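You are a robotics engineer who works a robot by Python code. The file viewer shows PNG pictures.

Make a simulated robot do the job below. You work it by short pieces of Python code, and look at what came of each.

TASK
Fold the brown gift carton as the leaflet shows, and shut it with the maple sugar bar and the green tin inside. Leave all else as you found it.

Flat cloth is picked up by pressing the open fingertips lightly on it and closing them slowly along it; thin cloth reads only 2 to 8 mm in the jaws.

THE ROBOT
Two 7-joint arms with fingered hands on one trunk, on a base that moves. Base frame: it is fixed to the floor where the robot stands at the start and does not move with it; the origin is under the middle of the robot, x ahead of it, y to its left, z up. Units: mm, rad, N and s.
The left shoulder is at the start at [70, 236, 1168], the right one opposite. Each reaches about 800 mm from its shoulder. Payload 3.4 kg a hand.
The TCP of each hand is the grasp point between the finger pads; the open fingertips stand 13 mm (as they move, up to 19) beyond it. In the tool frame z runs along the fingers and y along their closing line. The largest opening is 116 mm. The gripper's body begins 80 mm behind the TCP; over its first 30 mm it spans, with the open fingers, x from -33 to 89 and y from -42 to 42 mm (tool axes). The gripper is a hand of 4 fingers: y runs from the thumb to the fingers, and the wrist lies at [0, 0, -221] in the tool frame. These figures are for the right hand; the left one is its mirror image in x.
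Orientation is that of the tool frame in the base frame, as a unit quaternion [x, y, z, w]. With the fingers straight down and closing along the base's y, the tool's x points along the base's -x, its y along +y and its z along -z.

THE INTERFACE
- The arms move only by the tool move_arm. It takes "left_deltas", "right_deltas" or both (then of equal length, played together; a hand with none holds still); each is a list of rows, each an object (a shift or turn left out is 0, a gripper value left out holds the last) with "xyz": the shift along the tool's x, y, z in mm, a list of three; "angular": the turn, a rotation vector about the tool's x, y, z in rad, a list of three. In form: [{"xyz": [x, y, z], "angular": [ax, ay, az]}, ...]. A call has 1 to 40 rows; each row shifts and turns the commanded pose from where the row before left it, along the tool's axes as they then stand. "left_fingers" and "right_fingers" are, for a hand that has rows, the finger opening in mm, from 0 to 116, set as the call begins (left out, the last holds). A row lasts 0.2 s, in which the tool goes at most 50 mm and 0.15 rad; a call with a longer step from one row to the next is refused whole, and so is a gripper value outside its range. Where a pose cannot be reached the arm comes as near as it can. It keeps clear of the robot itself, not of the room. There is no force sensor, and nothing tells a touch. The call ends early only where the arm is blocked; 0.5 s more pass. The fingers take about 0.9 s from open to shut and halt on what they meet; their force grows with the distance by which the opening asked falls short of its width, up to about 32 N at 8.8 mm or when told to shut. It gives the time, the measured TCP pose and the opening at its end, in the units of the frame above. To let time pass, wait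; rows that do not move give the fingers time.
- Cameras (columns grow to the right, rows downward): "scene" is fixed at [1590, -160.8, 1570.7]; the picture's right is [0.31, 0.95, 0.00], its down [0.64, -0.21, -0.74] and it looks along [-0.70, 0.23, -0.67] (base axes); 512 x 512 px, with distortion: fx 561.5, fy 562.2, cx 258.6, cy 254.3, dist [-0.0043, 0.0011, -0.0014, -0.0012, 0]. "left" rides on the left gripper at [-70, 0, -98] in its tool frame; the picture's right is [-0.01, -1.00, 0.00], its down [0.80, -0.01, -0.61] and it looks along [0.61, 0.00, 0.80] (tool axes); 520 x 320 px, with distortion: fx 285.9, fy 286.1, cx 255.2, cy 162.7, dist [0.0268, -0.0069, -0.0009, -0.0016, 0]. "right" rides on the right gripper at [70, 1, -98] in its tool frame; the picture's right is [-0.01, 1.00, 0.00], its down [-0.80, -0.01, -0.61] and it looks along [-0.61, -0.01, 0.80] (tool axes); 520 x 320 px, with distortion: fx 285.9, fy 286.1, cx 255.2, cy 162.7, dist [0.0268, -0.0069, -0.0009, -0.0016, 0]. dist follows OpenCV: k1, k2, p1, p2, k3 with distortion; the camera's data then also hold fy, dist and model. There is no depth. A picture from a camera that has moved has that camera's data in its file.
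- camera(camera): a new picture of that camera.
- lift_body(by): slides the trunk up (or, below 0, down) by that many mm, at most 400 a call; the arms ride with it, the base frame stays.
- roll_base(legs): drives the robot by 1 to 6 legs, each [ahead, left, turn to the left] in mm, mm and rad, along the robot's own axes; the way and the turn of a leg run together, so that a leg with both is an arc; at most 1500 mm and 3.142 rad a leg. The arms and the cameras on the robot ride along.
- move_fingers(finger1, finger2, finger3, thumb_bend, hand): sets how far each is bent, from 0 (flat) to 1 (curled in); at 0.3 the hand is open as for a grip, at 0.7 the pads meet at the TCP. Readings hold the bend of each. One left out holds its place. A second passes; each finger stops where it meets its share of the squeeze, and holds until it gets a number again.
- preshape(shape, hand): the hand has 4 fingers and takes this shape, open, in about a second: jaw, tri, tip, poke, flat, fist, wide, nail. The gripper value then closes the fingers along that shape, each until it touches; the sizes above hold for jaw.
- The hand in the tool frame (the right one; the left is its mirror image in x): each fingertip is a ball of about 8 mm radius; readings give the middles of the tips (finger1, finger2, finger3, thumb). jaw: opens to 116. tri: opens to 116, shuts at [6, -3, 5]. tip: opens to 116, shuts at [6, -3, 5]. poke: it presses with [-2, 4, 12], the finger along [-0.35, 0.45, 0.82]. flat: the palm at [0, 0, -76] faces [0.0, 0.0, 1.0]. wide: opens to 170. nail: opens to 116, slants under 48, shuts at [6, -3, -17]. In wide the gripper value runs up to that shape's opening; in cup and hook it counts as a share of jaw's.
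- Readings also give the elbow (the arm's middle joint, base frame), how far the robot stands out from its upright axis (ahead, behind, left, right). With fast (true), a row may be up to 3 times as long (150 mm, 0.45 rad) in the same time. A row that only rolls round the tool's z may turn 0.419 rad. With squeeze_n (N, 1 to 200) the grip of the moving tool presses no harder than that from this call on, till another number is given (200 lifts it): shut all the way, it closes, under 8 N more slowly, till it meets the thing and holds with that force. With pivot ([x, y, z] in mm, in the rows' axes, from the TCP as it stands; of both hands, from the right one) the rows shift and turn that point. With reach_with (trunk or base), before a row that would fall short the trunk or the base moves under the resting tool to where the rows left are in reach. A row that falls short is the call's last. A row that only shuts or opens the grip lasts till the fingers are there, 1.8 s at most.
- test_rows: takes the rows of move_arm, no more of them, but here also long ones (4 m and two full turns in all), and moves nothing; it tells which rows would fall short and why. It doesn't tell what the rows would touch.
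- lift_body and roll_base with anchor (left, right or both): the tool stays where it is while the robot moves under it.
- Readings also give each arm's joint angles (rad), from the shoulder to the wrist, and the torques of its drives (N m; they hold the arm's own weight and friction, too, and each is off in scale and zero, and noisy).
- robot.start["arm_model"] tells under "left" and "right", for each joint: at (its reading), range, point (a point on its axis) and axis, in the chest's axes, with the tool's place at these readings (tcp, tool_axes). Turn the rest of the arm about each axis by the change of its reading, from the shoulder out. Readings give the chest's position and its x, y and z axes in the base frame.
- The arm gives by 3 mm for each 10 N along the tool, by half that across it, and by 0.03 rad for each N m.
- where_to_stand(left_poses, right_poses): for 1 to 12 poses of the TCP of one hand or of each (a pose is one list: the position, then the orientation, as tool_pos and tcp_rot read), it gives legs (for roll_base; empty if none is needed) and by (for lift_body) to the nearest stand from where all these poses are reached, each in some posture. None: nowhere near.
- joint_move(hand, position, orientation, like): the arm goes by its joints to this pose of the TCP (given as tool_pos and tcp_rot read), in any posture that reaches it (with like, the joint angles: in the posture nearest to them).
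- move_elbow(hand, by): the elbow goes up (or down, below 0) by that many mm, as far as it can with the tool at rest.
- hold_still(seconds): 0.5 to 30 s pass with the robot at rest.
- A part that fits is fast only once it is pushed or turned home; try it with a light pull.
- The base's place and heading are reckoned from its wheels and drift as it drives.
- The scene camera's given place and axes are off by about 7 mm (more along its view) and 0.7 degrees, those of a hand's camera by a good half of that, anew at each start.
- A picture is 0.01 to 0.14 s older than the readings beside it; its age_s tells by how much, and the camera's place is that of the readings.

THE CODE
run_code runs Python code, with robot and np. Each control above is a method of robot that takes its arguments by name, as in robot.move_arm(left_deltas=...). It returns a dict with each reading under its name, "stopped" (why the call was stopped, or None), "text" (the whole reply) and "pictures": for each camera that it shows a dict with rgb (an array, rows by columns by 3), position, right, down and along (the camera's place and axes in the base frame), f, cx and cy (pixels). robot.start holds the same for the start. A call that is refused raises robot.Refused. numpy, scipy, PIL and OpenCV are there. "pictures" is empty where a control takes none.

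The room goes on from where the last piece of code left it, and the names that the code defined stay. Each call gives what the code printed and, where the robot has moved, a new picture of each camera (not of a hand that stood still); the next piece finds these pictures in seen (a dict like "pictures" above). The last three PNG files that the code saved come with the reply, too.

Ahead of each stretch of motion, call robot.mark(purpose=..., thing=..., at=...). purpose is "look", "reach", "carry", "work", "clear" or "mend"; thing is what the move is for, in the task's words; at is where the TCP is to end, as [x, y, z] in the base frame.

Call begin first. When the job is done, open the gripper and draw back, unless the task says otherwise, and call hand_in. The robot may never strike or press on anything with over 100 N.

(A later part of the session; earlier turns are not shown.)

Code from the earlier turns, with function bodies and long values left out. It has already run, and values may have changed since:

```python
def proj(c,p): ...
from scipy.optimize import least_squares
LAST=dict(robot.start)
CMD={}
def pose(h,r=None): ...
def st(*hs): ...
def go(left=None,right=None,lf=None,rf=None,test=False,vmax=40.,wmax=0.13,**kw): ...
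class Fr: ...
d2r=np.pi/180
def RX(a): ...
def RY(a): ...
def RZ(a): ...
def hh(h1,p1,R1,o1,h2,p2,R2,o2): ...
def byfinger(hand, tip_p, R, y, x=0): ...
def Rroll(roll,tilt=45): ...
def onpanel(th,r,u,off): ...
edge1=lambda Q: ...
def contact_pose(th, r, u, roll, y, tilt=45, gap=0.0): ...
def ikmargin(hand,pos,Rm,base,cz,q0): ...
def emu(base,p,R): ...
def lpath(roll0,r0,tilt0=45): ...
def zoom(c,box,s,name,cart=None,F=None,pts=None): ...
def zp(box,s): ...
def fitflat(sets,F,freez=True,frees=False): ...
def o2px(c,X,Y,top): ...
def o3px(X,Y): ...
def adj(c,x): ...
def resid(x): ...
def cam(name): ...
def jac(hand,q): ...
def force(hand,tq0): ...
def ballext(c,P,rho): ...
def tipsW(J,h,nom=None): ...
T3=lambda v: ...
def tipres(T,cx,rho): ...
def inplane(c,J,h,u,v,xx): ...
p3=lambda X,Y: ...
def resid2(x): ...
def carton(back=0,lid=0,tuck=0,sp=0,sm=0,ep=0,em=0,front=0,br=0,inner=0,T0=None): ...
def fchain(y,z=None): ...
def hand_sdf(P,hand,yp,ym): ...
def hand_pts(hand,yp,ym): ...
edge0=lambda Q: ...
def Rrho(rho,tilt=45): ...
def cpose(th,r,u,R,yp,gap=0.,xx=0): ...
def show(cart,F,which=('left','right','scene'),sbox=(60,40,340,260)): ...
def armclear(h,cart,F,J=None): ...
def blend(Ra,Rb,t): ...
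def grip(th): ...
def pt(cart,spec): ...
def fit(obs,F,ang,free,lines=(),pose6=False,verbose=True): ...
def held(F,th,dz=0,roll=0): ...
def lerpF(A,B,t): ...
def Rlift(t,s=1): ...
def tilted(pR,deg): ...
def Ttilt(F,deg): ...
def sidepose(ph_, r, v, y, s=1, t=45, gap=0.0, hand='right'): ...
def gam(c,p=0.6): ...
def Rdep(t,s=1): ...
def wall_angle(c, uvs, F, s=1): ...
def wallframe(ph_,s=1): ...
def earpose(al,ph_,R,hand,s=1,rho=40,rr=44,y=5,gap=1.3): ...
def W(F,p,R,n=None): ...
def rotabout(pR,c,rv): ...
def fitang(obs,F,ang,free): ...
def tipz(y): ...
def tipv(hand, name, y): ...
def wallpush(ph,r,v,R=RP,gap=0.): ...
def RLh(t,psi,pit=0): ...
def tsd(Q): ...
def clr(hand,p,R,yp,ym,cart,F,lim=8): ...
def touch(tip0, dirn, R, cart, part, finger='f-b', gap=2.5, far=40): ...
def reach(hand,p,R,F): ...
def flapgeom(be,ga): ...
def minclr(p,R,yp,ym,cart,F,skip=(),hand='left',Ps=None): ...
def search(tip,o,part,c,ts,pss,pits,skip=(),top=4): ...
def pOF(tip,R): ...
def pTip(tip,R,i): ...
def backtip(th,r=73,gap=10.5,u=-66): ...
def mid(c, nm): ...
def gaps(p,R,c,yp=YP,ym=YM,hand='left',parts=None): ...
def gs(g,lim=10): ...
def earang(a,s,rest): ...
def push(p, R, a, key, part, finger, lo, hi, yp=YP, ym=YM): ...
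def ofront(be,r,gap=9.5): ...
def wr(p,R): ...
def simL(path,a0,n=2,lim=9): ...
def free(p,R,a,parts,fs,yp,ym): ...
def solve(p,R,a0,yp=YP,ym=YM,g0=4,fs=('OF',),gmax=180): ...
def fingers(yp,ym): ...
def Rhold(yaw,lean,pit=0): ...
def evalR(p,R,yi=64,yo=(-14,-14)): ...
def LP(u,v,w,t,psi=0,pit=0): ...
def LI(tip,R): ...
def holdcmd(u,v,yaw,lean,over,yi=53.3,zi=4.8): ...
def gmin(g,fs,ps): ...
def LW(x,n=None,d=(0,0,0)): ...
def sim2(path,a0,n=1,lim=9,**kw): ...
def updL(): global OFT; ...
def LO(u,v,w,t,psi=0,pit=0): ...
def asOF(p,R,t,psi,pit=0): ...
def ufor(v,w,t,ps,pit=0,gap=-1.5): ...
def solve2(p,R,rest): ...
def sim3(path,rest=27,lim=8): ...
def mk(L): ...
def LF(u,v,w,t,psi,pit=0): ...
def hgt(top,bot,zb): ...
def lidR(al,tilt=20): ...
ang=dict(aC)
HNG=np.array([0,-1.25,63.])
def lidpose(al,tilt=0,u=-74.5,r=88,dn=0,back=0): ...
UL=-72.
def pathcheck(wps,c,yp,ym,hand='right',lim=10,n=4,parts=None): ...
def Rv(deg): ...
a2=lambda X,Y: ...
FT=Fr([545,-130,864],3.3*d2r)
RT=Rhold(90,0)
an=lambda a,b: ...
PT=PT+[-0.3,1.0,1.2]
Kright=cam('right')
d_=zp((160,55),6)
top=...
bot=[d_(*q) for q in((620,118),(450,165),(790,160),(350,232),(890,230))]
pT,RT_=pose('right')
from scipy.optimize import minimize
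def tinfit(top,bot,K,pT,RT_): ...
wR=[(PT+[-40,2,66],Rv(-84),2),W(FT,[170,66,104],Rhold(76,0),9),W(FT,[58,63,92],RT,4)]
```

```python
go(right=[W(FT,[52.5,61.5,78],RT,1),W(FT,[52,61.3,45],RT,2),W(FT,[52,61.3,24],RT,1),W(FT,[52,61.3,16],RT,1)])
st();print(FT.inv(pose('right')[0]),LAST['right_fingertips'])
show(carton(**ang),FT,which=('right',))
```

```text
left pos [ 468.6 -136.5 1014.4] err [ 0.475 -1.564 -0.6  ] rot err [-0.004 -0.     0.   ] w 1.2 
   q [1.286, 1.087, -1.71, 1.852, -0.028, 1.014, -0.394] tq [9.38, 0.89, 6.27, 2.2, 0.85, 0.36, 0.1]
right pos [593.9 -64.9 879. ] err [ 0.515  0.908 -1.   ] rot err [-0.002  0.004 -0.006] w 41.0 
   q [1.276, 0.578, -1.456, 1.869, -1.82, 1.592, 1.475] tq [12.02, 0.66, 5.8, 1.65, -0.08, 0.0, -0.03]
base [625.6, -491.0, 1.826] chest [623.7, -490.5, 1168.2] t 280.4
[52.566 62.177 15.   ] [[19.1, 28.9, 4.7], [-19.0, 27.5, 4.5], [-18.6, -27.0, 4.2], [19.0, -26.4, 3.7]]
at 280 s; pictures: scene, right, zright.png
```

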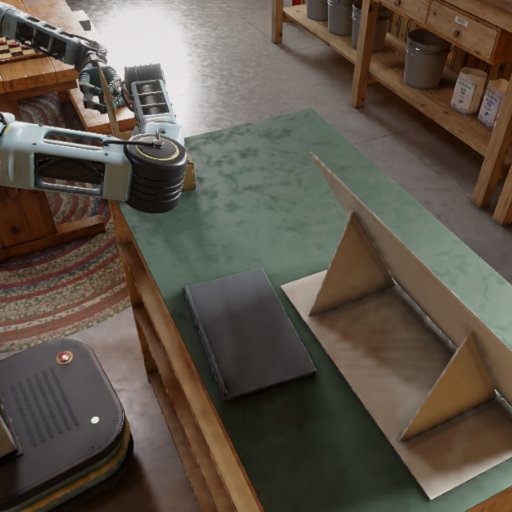

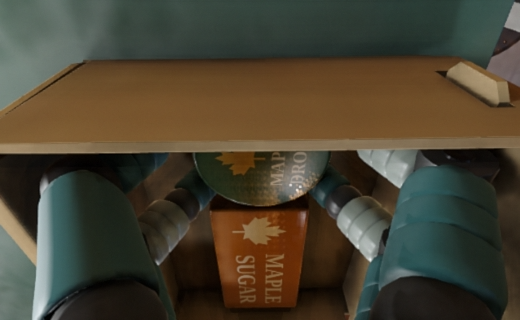

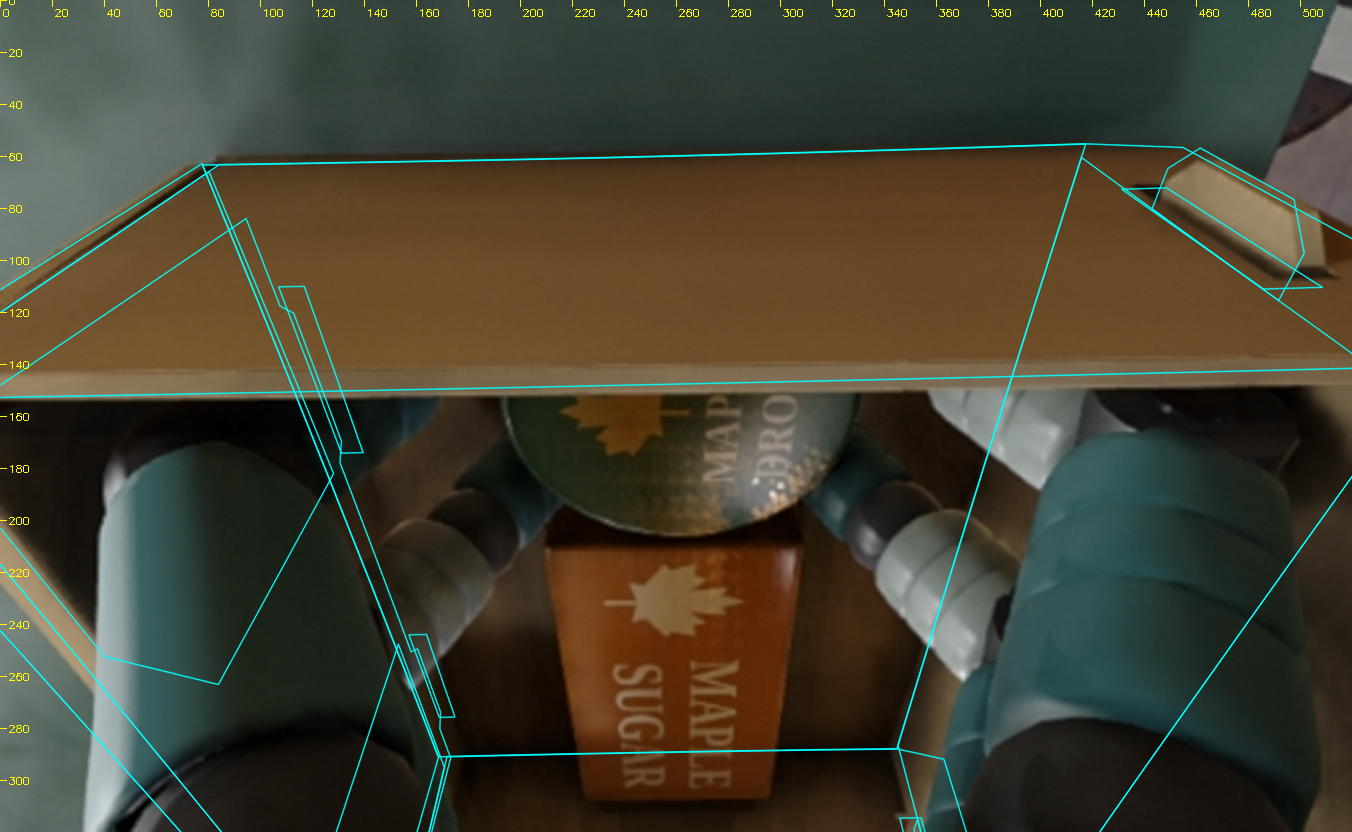

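```python
FT=Fr([545.2,-131,864],3.1*d2r)
print('L in FT',FT.inv(pose('left')[0]),'cmd',FT.inv(CMD['left'][0]),np.round(FT.R.T@CMD['left'][1],3))
def A_(al,ta): 
    a=dict(ang);a['lid']=90-al;a['tuck']=ta;a['back']=90;return carton(**a)
for tilt in(0,10,15,20):
    for al in(26,23,20,17):
        p,R=lidpose(al,tilt,u=UL)
        print(tilt,al,gs(gaps(p,R,A_(al,106),6.5,6.5,'left',parts=['sidem','back','tuck','front','bridge']),12), '|',gs(gaps(p,R,A_(al,106),15,15,'left',parts=['sidem','back','tuck','lid']),12))
RP=RX(-15)@Rhold(90,0);UR=35.
def Cr(al): return HNG[1:]+123*np.array([np.cos(al*d2r),np.sin(al*d2r)])
def ball(al,ta,d,off=8.):
    b=(al-ta)*d2r;return Cr(al)+d*np.array([np.cos(b),np.sin(b)])+off*np.array([-np.sin(b),np.cos(b)])
def farpose(b): return np.r_[UR,b]-RP@np.array([0,-35.3,4.5]),RP
def nearpose(al,r,off=8.):
    a=al*d2r;b=HNG[1:]+r*np.array([np.cos(a),np.sin(a)])+off*np.array([-np.sin(a),np.cos(a)]);return np.r_[UR,b]-RP@np.array([0,35.3,4.5]),RP
for al,ta,d in((36,0,42),(35,30,39),(33,60,35),(31,90,31),(30,108,29),(26,108,27),(23,107,26),(20,105,25)):
    p,R=farpose(ball(al,ta,d));tip=Cr(al)+54*np.array([np.cos((al-ta)*d2r),np.sin((al-ta)*d2r)])
    print(al,ta,np.round(p,1),'tip',np.round(tip,1),gs(gaps(p,R,A_(al,ta),35.3,35.3,'right',parts=['lid','tuck','bridge','front','sidep']),12))
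for al in(20,10,0,-3):
    p,R=nearpose(al,88);print(al,np.round(p,1),gs(gaps(p,R,A_(al,90+al/3),35.3,35.3,'right',parts=['lid','tuck','bridge','front','sidep']),16))
```

```text
L in FT [-76.785  -1.35  150.4  ] cmd [-77.175   0.238 151.   ] [[-0.    -0.019  1.   ]
 [ 0.    -1.    -0.019]
 [ 1.     0.    -0.   ]]
0 26 ON/sidem 3 IF/tuck 11 OF/tuck 6 | ON/sidem -1 OF/tuck 4 IN/lid 7 IF/lid 7 ON/lid 7 OF/lid 7
0 23 ON/sidem 0 IF/tuck 11 OF/tuck 6 | ON/sidem -5 OF/sidem 8 OF/tuck 4 IN/lid 7 IF/lid 7 ON/lid 7 OF/lid 7
0 20 ON/sidem -3 OF/sidem 8 IF/tuck 11 OF/tuck 6 | ON/sidem -8 OF/sidem 3 OF/tuck 4 IN/lid 7 IF/lid 7 ON/lid 7 OF/lid 7
0 17 ON/sidem -6 OF/sidem 3 IF/tuck 11 OF/tuck 6 | ON/sidem -9 OF/sidem -2 OF/tuck 4 IN/lid 7 IF/lid 7 ON/lid 7 OF/lid 7
10 26 ON/sidem 8 IF/tuck 11 OF/tuck 7 | ON/sidem 3 OF/tuck 5 IN/lid 6 IF/lid 6 ON/lid 7 OF/lid 7
10 23 ON/sidem 5 IF/tuck 11 OF/tuck 7 | ON/sidem -0 OF/tuck 5 IN/lid 6 IF/lid 6 ON/lid 7 OF/lid 7
10 20 ON/sidem 2 IF/tuck 11 OF/tuck 7 | ON/sidem -4 OF/sidem 8 OF/tuck 5 IN/lid 6 IF/lid 6 ON/lid 7 OF/lid 7
10 17 ON/sidem -2 OF/sidem 8 IF/tuck 11 OF/tuck 7 | ON/sidem -8 OF/sidem 3 OF/tuck 5 IN/lid 6 IF/lid 6 ON/lid 7 OF/lid 7
15 26 ON/sidem 10 IF/tuck 11 OF/tuck 7 | ON/sidem 5 OF/tuck 5 IN/lid 6 IF/lid 6 ON/lid 7 OF/lid 7
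15 23 ON/sidem 7 IF/tuck 11 OF/tuck 7 | ON/sidem 1 OF/tuck 5 IN/lid 6 IF/lid 6 ON/lid 7 OF/lid 7
15 20 ON/sidem 4 IF/tuck 11 OF/tuck 7 | ON/sidem -2 OF/sidem 10 OF/tuck 5 IN/lid 6 IF/lid 6 ON/lid 7 OF/lid 7
15 17 ON/sidem 0 OF/sidem 11 IF/tuck 11 OF/tuck 7 | ON/sidem -6 OF/sidem 5 OF/tuck 5 IN/lid 6 IF/lid 6 ON/lid 7 OF/lid 7
20 26 IF/tuck 11 OF/tuck 7 | ON/sidem 7 OF/tuck 5 IN/lid 5 IF/lid 5 ON/lid 7 OF/lid 7
20 23 ON/sidem 9 IF/tuck 11 OF/tuck 7 | ON/sidem 3 OF/tuck 5 IN/lid 5 IF/lid 5 ON/lid 7 OF/lid 7
20 20 ON/sidem 6 IF/tuck 11 OF/tuck 7 | ON/sidem -0 OF/tuck 5 IN/lid 5 IF/lid 5 ON/lid 7 OF/lid 7
20 17 ON/sidem 2 IF/tuck 11 OF/tuck 7 | ON/sidem -4 OF/sidem 7 OF/tuck 5 IN/lid 5 IF/lid 5 ON/lid 7 OF/lid 7
36 0 [ 35.   94.6 179.9] tip [141.9 167. ] ON/tuck -2 OF/tuck -2
35 30 [ 35.  104.7 158.4] tip [153.3 138.3] ON/tuck -3 OF/tuck -4
33 60 [ 35.  103.8 134.7] tip [150.  105.5] ON/tuck -4 OF/tuck -4
31 90 [ 35.   94.1 117.4] tip [132.   80.1] IN/lid 9 IF/lid 10 ON/tuck -4 OF/tuck -4
30 108 [ 35.   86.2 111.3] tip [116.5  71.7] IN/lid 9 IF/lid 10 ON/tuck -3 OF/tuck -4
26 108 [ 35.   88.  104.8] tip [116.8  63.4] IN/lid 8 IF/lid 8 ON/tuck -3 OF/tuck -3
23 107 [35.  89.7 99.5] tip [117.6  57.4] IN/lid 5 IF/lid 6 ON/tuck -3 OF/tuck -3 ON/bridge 12 OF/bridge 12
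20 105 [35.  91.5 94.3] tip [119.   51.3] IN/lid 3 IF/lid 3 ON/lid 12 OF/lid 12 ON/tuck -3 OF/tuck -3 ON/bridge 6 OF/bridge 6 ON/front 11 OF/front 11
20 [ 35.  114.   95.8] IN/lid -3 IF/lid -3 ON/tuck 15 OF/tuck 15 ON/bridge 10 OF/bridge 10 ON/front 10 OF/front 10
10 [ 35.  119.3  81.4] IN/lid -3 IF/lid -3 ON/bridge 7 OF/bridge 7 ON/front 7 OF/front 7
0 [ 35.  122.   66.2] IN/lid -4 IF/lid -3 ON/bridge 15 OF/bridge 15 ON/front 10 OF/front 10
-3 [ 35.  122.3  61.6] IN/lid -4 IF/lid -3 ON/front 10 OF/front 11
at 280 s; pictures: none, as the robot has not moved
```

```python
robot.mark(purpose='clear',thing='green tin',at=[float(x) for x in FT.p([50,66,90])])
go(right=[W(FT,[52,62.3,16.5],RT,1)],rf=55)
print(LAST['right_width'],LAST['right_fingertips'])
wR1=[W(FT,[51.5,62.3,30],RT,1),W(FT,[51,64,62],RT,1),W(FT,[49,70,100],RT,1)]
wR2=[W(FT,[UR,88,254],RP,4)]
def Lp(al,tilt): return lidpose(al,tilt,u=UL,dn=-0.5)
als=np.linspace(90,36,10)[1:];tl=lambda al:15*np.clip((62-al)/26,0,1)
wL=[W(FT,*Lp(90,0),7)]+[W(FT,*Lp(al,tl(al)),1) for al in als]
wR3=[W(FT,[UR,90,254],RP,5),W(FT,[UR,92,245],RP,1),W(FT,[UR,93,225],RP,1),W(FT,[UR,93,205],RP,1),W(FT,*farpose(ball(36,0,42,off=16)),1)]
go(left=wL,right=wR1+wR2+wR3,test=True)
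rows=[w for w in wR3];seq=[(88,254)]*0
for al,p in zip(als,[[UR,88.4,254],[UR,88.8,254],[UR,89.2,254],[UR,89.6,254],[UR,90,254],[UR,92,245],[UR,93,225],[UR,93,205],farpose(ball(36,0,42,off=16))[0]]):
    print(round(al),gs(gaps(np.array(p),RP,A_(al+3,0),35.3,35.3,'right',parts=['lid','tuck']),25))
```

```text
55.6 [[19.3, 37.1, 5.4], [-18.7, 36.0, 3.5], [-19.1, -36.2, 3.8], [19.5, -35.6, 3.9]]
16 rows: every row is in reach
left fingertips at the last pose, as now bent (base frame): [[472.0, -85.0, 971.0], [470.0, -55.0, 994.0], [467.0, -48.0, 984.0], [467.0, -78.0, 961.0]]
right fingertips at the last pose, as now bent (base frame): [[597.0, -74.0, 1055.0], [559.0, -75.0, 1055.0], [556.0, -5.0, 1037.0], [593.0, -3.0, 1037.0]]
84 
78 IN/tuck 23 IF/tuck 23
72 IN/tuck 15 IF/tuck 15
66 IN/tuck 21 IF/tuck 21
60 
54 ON/tuck 24 OF/tuck 24
48 ON/tuck 8 OF/tuck 8
42 ON/tuck -8 OF/tuck -8
36 ON/tuck -2 OF/tuck -2
at 281 s; pictures: scene, right
```

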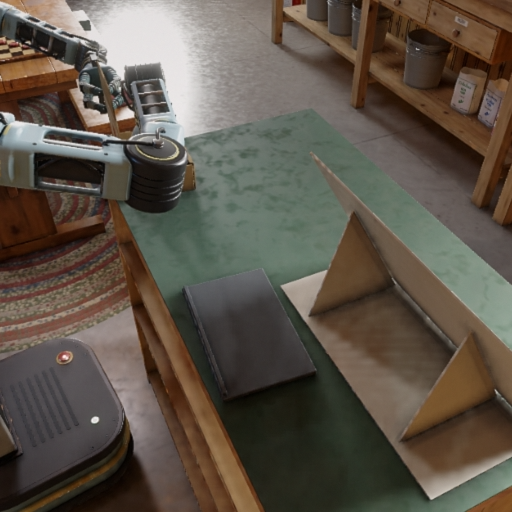

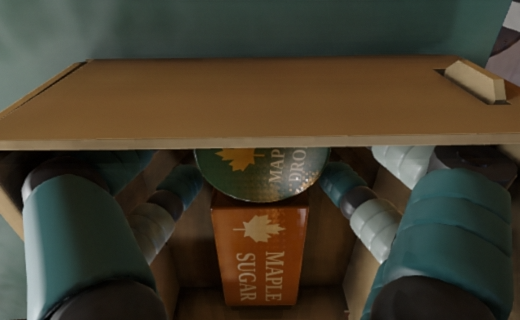

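```python
robot.mark(purpose='reach',thing='gift carton tuck flap',at=[float(x) for x in FT.p([UR,93,188])])
go(right=wR1+wR2)
st();print(FT.inv(pose('right')[0]),FT.inv(pose('left')[0]))
show(carton(**ang),FT,sbox=(40,40,280,250))
```

```text
left pos [ 468.4 -136.6 1014.3] err [ 0.275 -1.664 -0.7  ] rot err [-0.004 -0.     0.   ] w 1.2 
   q [1.288, 1.086, -1.717, 1.848, -0.026, 1.014, -0.403] tq [10.03, 1.68, 6.45, 2.54, 0.89, 0.4, 0.11]
right pos [ 574.9  -39.9 1118.8] err [-0.49   1.336  0.8  ] rot err [-0.001 -0.003 -0.001] w 55.4 
   q [1.93, 0.37, -1.569, 1.325, -1.021, 1.868, 1.25] tq [14.03, 0.16, 4.98, -1.7, 0.23, 0.11, -0.1]
base [625.6, -491.0, 1.826] chest [623.4, -490.4, 1170.2] t 283.4
[ 34.583  89.361 254.8  ] [-76.99   -1.439 150.3  ]
at 283 s; pictures: scene, right, left, zleft.png, zright.png, zscene.png
```

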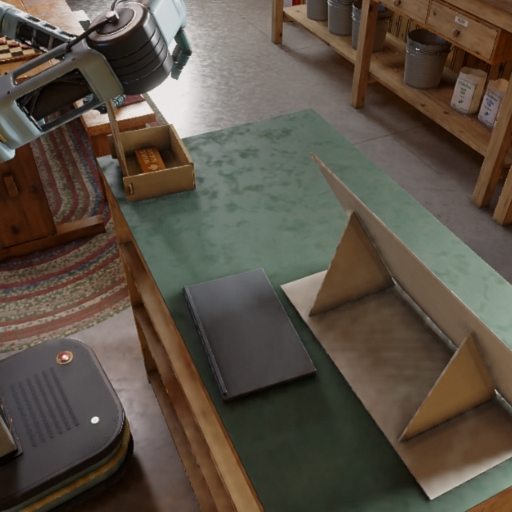

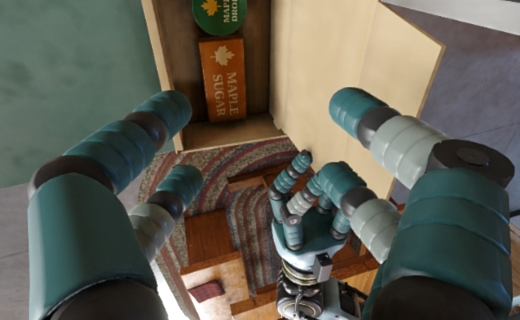

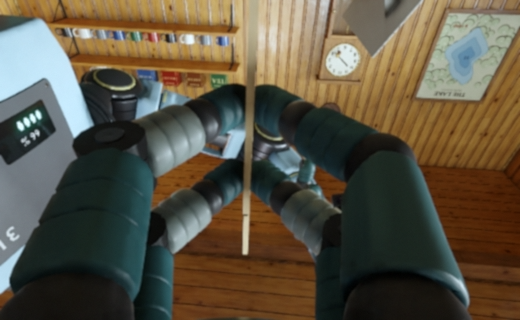

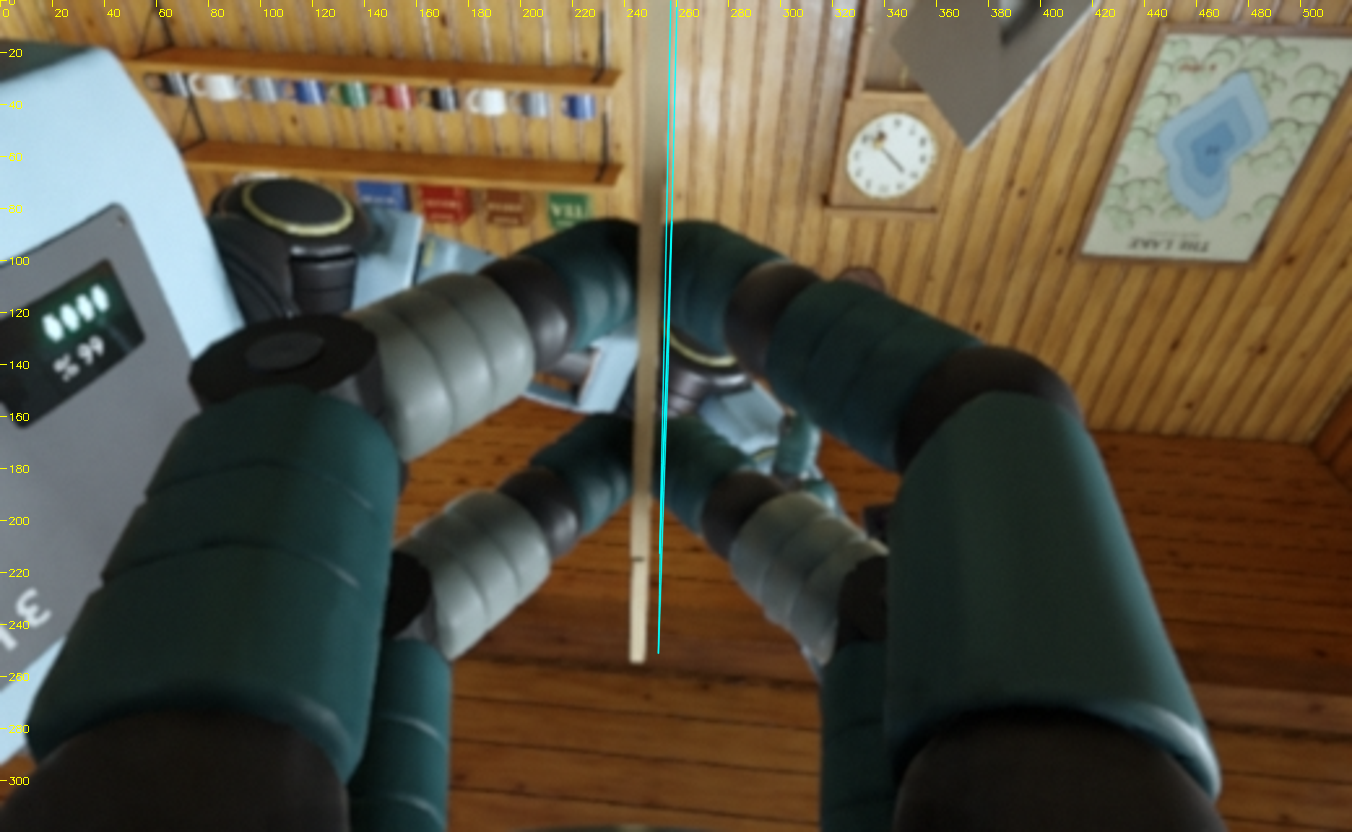

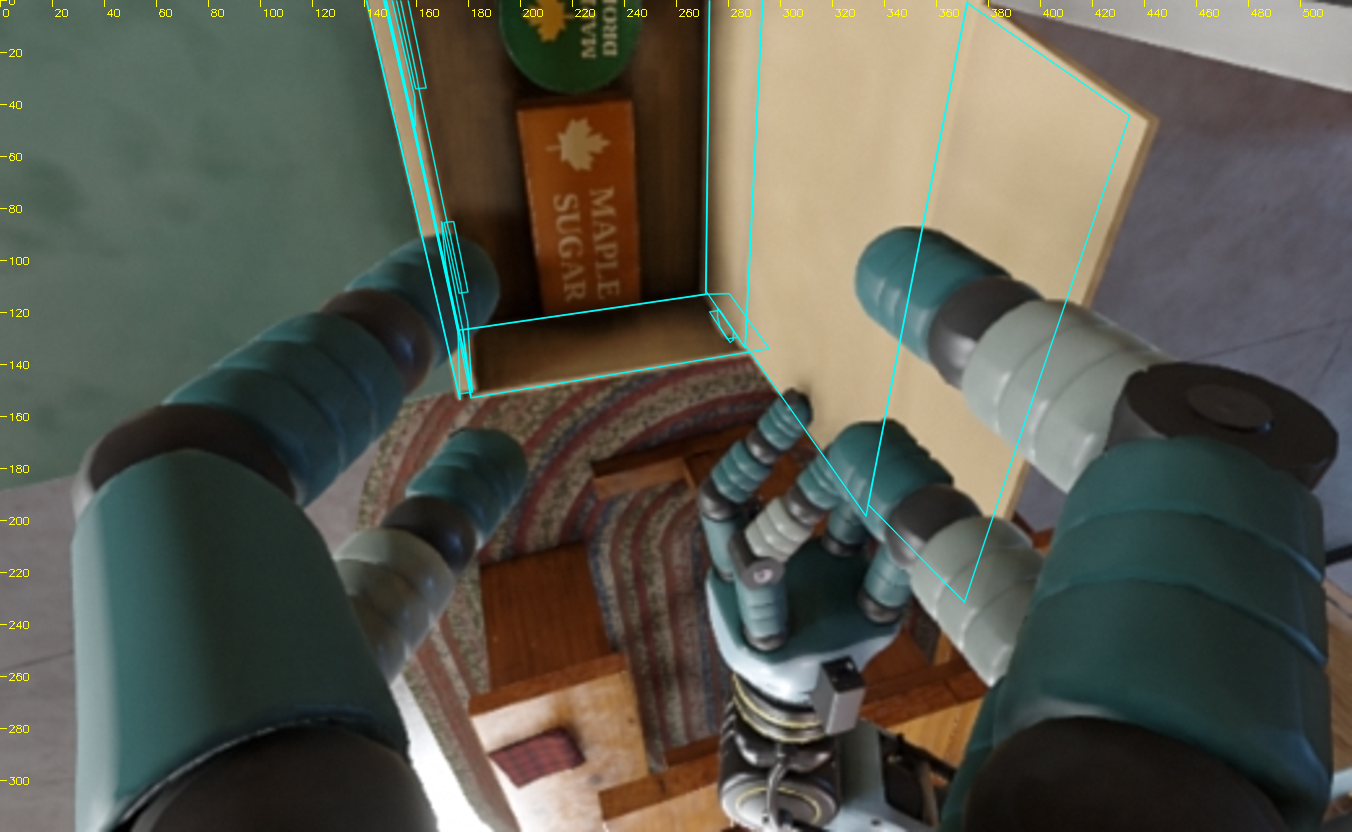

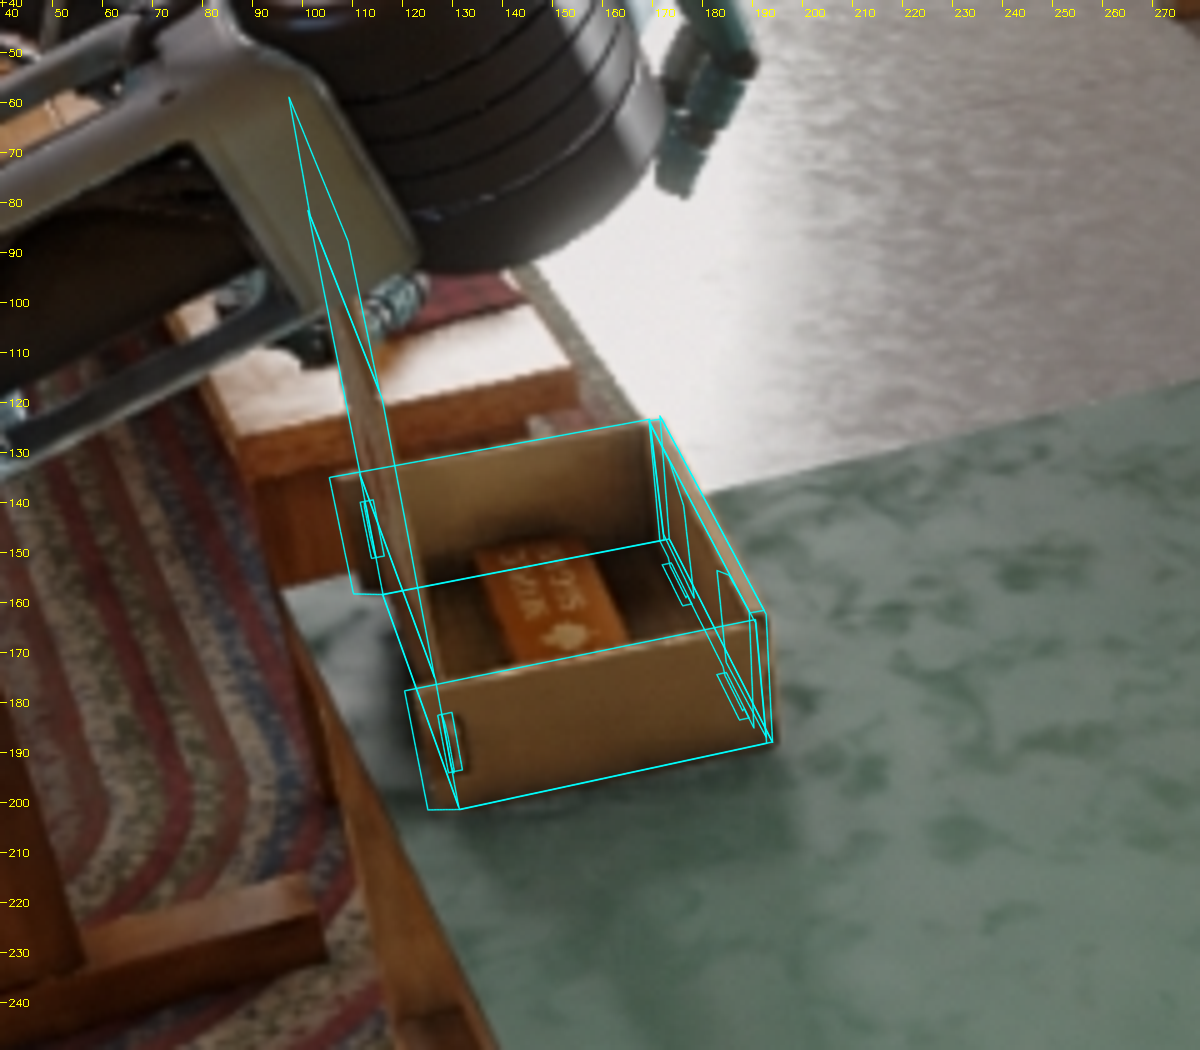

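```python
LOFF=np.array([-0.2,1.6,0.5])
def Lp(al,tilt):
    p,R=lidpose(al,tilt,u=UL);return p+LOFF,R
als=list(np.linspace(90,50,7)[1:])+[50,50]
pe=farpose(ball(50,0,42,off=16))[0]
ps=[[UR,88,254]]*2+[[UR,86,254],[UR,80,253],[UR,73,248],[UR,67,238],[UR,62,224],pe]
for al,p in zip(als,ps):
    print(round(al),np.round(p),gs(gaps(np.array(p,float),RP,A_(al+1.5,0),35.3,35.3,'right',parts=['lid','tuck']),25))
wL=[W(FT,*Lp(al,0),1) for al in als];wR=[W(FT,p,RP,1) for p in ps]
robot.mark(purpose='work',thing='gift carton lid',at=[float(x) for x in wL[-1][0]])
go(left=wL,right=wR)
st();print(FT.inv(pose('right')[0]),FT.inv(pose('left')[0]),lidpose(50,0,u=UL)[0])
show(A_(50,0),FT,sbox=(40,40,280,250))
```

```text
83 [ 35.  88. 254.] 
77 [ 35.  88. 254.] IN/tuck 17 IF/tuck 17
70 [ 35.  86. 254.] IN/tuck 17 IF/tuck 17
63 [ 35.  80. 253.] 
57 [ 35.  73. 248.] ON/tuck 13 OF/tuck 13
50 [ 35.  67. 238.] ON/tuck 14 OF/tuck 14
50 [ 35.  62. 224.] ON/tuck 8 OF/tuck 7
50 [ 35.  60. 213.] ON/tuck 3 OF/tuck 3
left pos [464.3 -79.9 995.4] err [-0.735 -1.557  0.488] rot err [ 0.001 -0.004 -0.003] w 1.3 
   q [1.347, 0.89, -1.81, 1.573, 0.077, 1.093, 0.225] tq [9.42, 1.29, 4.76, 2.11, 0.2, 0.32, 0.19]
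right pos [ 577.8  -68.4 1077.8] err [0.875 1.174 0.635] rot err [ 0.001 -0.003 -0.001] w 55.4 
   q [1.876, 0.45, -1.588, 1.539, -1.045, 1.758, 1.346] tq [12.58, 0.81, 5.5, -1.08, 0.18, 0.01, -0.06]
base [625.6, -491.0, 1.826] chest [623.8, -489.9, 1170.3] t 285.5
[ 35.938  60.745 213.8  ] [-78.018  55.4   131.4  ] [-77.     55.315 130.412]
at 286 s; pictures: scene, right, left, zleft.png, zright.png, zscene.png
```

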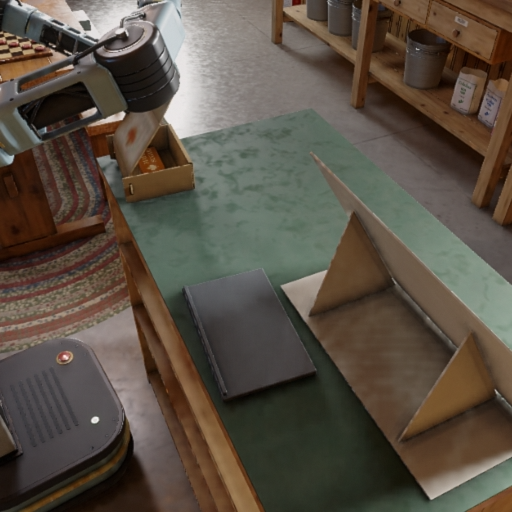

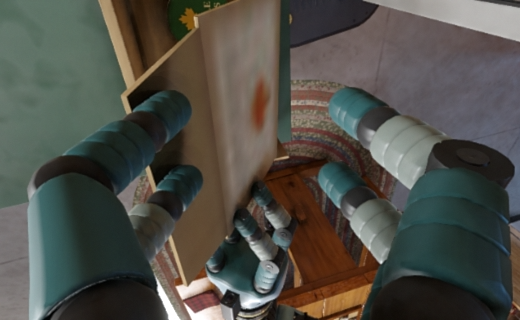

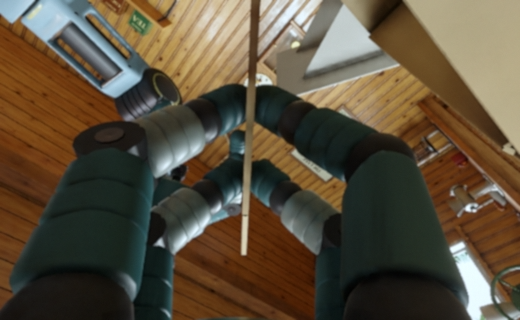

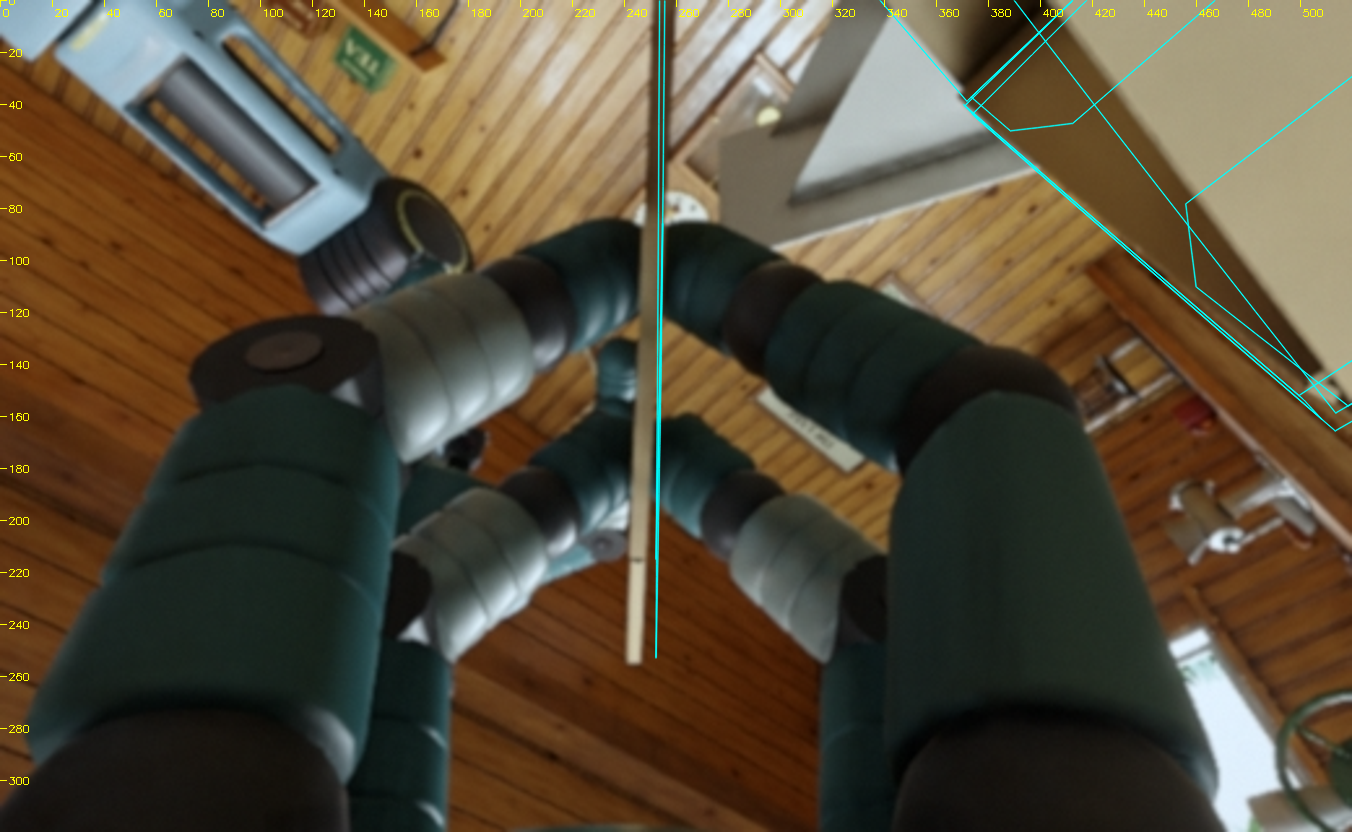

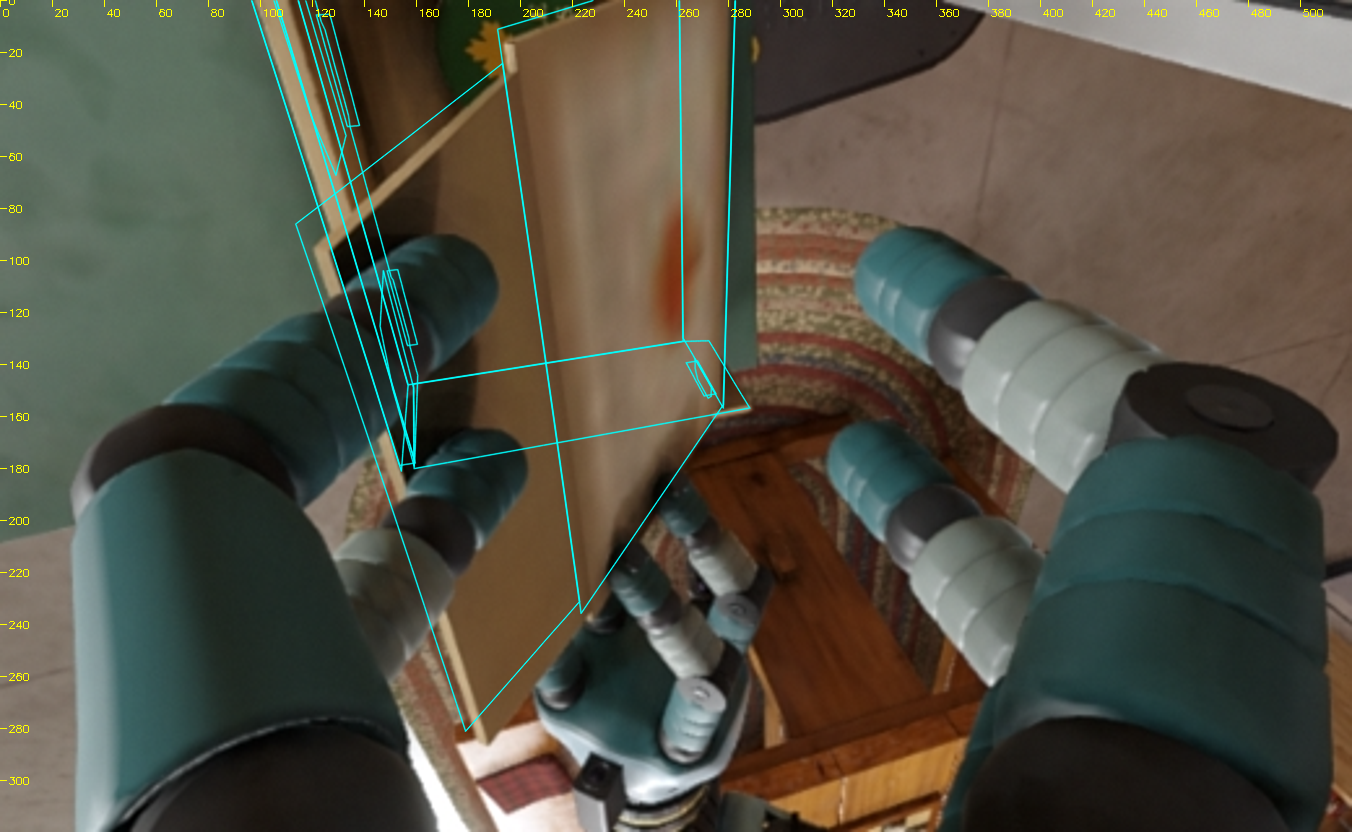

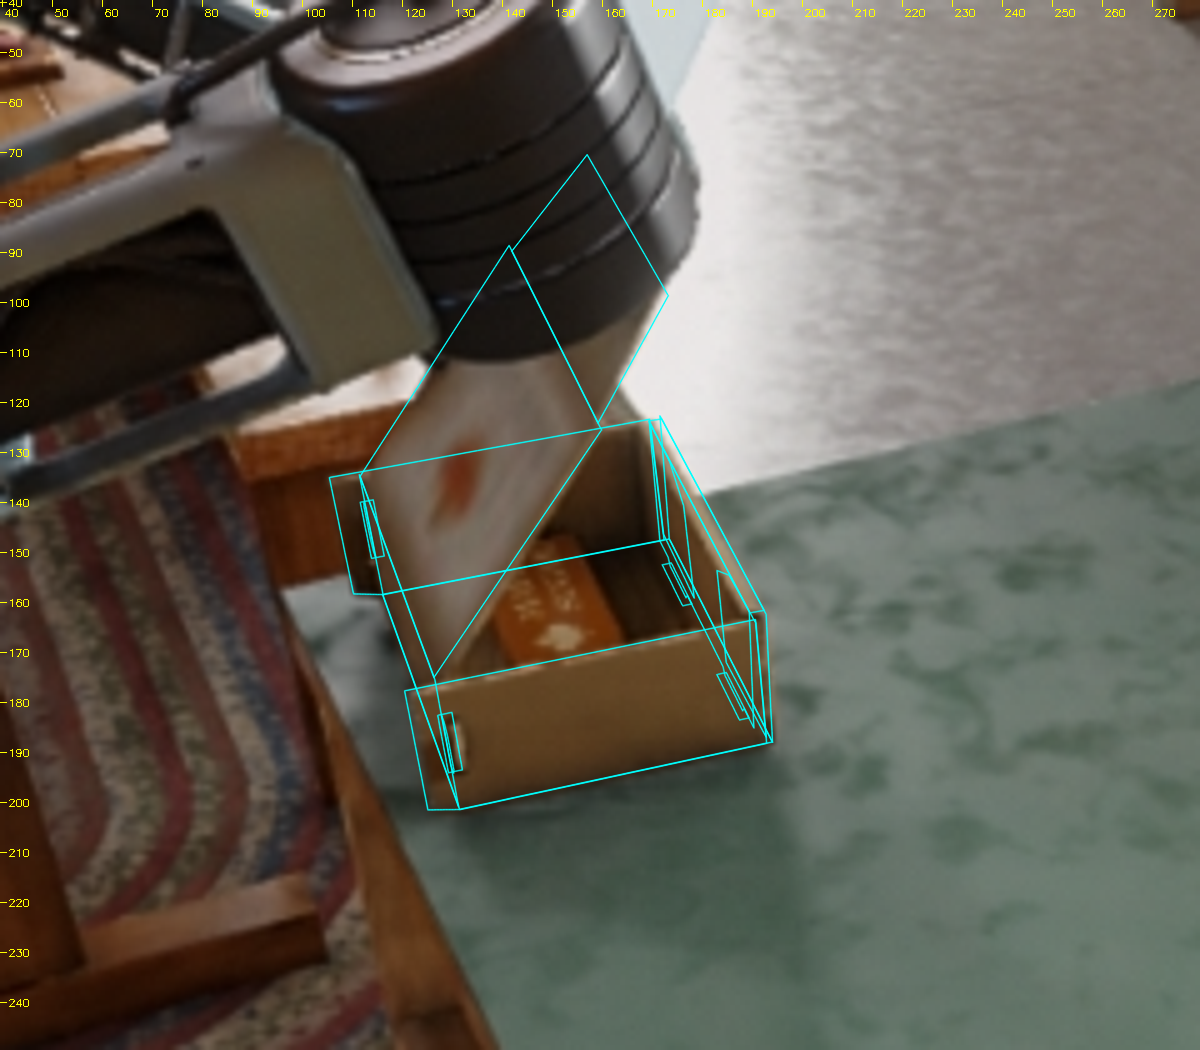

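```python
tas=[0,14,28,42,56,70,84,96];ds=np.interp(tas,[0,96],[41,31])
ROFF=np.array([-0.8,-1.1,-0.6])
def Rf(al,ta,d,off=8.):
    p,R=farpose(ball(al,ta,d,off));return W(FT,p+ROFF,R,1)
wR=[Rf(51,t,d) for t,d in zip(tas,ds)]
robot.mark(purpose='work',thing='gift carton tuck flap',at=[float(x) for x in wR[-1][0]])
go(right=wR)
st();print(FT.inv(pose('right')[0]),FT.inv(pose('left')[0]),LAST['right_fingertips'])
show(A_(51,96),FT,sbox=(40,40,280,250))
```

```text
left pos [464.6 -81.1 993.2] err [-0.435 -2.757 -1.712] rot err [-0.001 -0.005 -0.001] w 1.2 
   q [1.346, 0.892, -1.812, 1.576, 0.079, 1.089, 0.227] tq [11.87, 0.48, 6.94, 1.64, 0.94, 0.52, 0.05]
right pos [ 577.   -57.5 1019.1] err [ 1.419  2.051 -0.108] rot err [ 0.007 -0.001 -0.002] w 56.1 
   q [1.782, 0.457, -1.644, 1.56, -1.136, 1.662, 1.314] tq [11.55, -0.57, 4.7, -0.58, 0.43, 0.05, -0.04]
base [625.6, -491.0, 1.826] chest [623.7, -490.0, 1170.3] t 287.7
[ 35.728  71.673 155.1  ] [-77.784  54.186 129.2  ] [[19.2, 37.0, 4.2], [-18.7, 36.0, 3.5], [-18.9, -38.1, 4.7], [19.6, -36.7, 3.8]]
at 288 s; pictures: scene, right, zleft.png, zright.png, zscene.png
```

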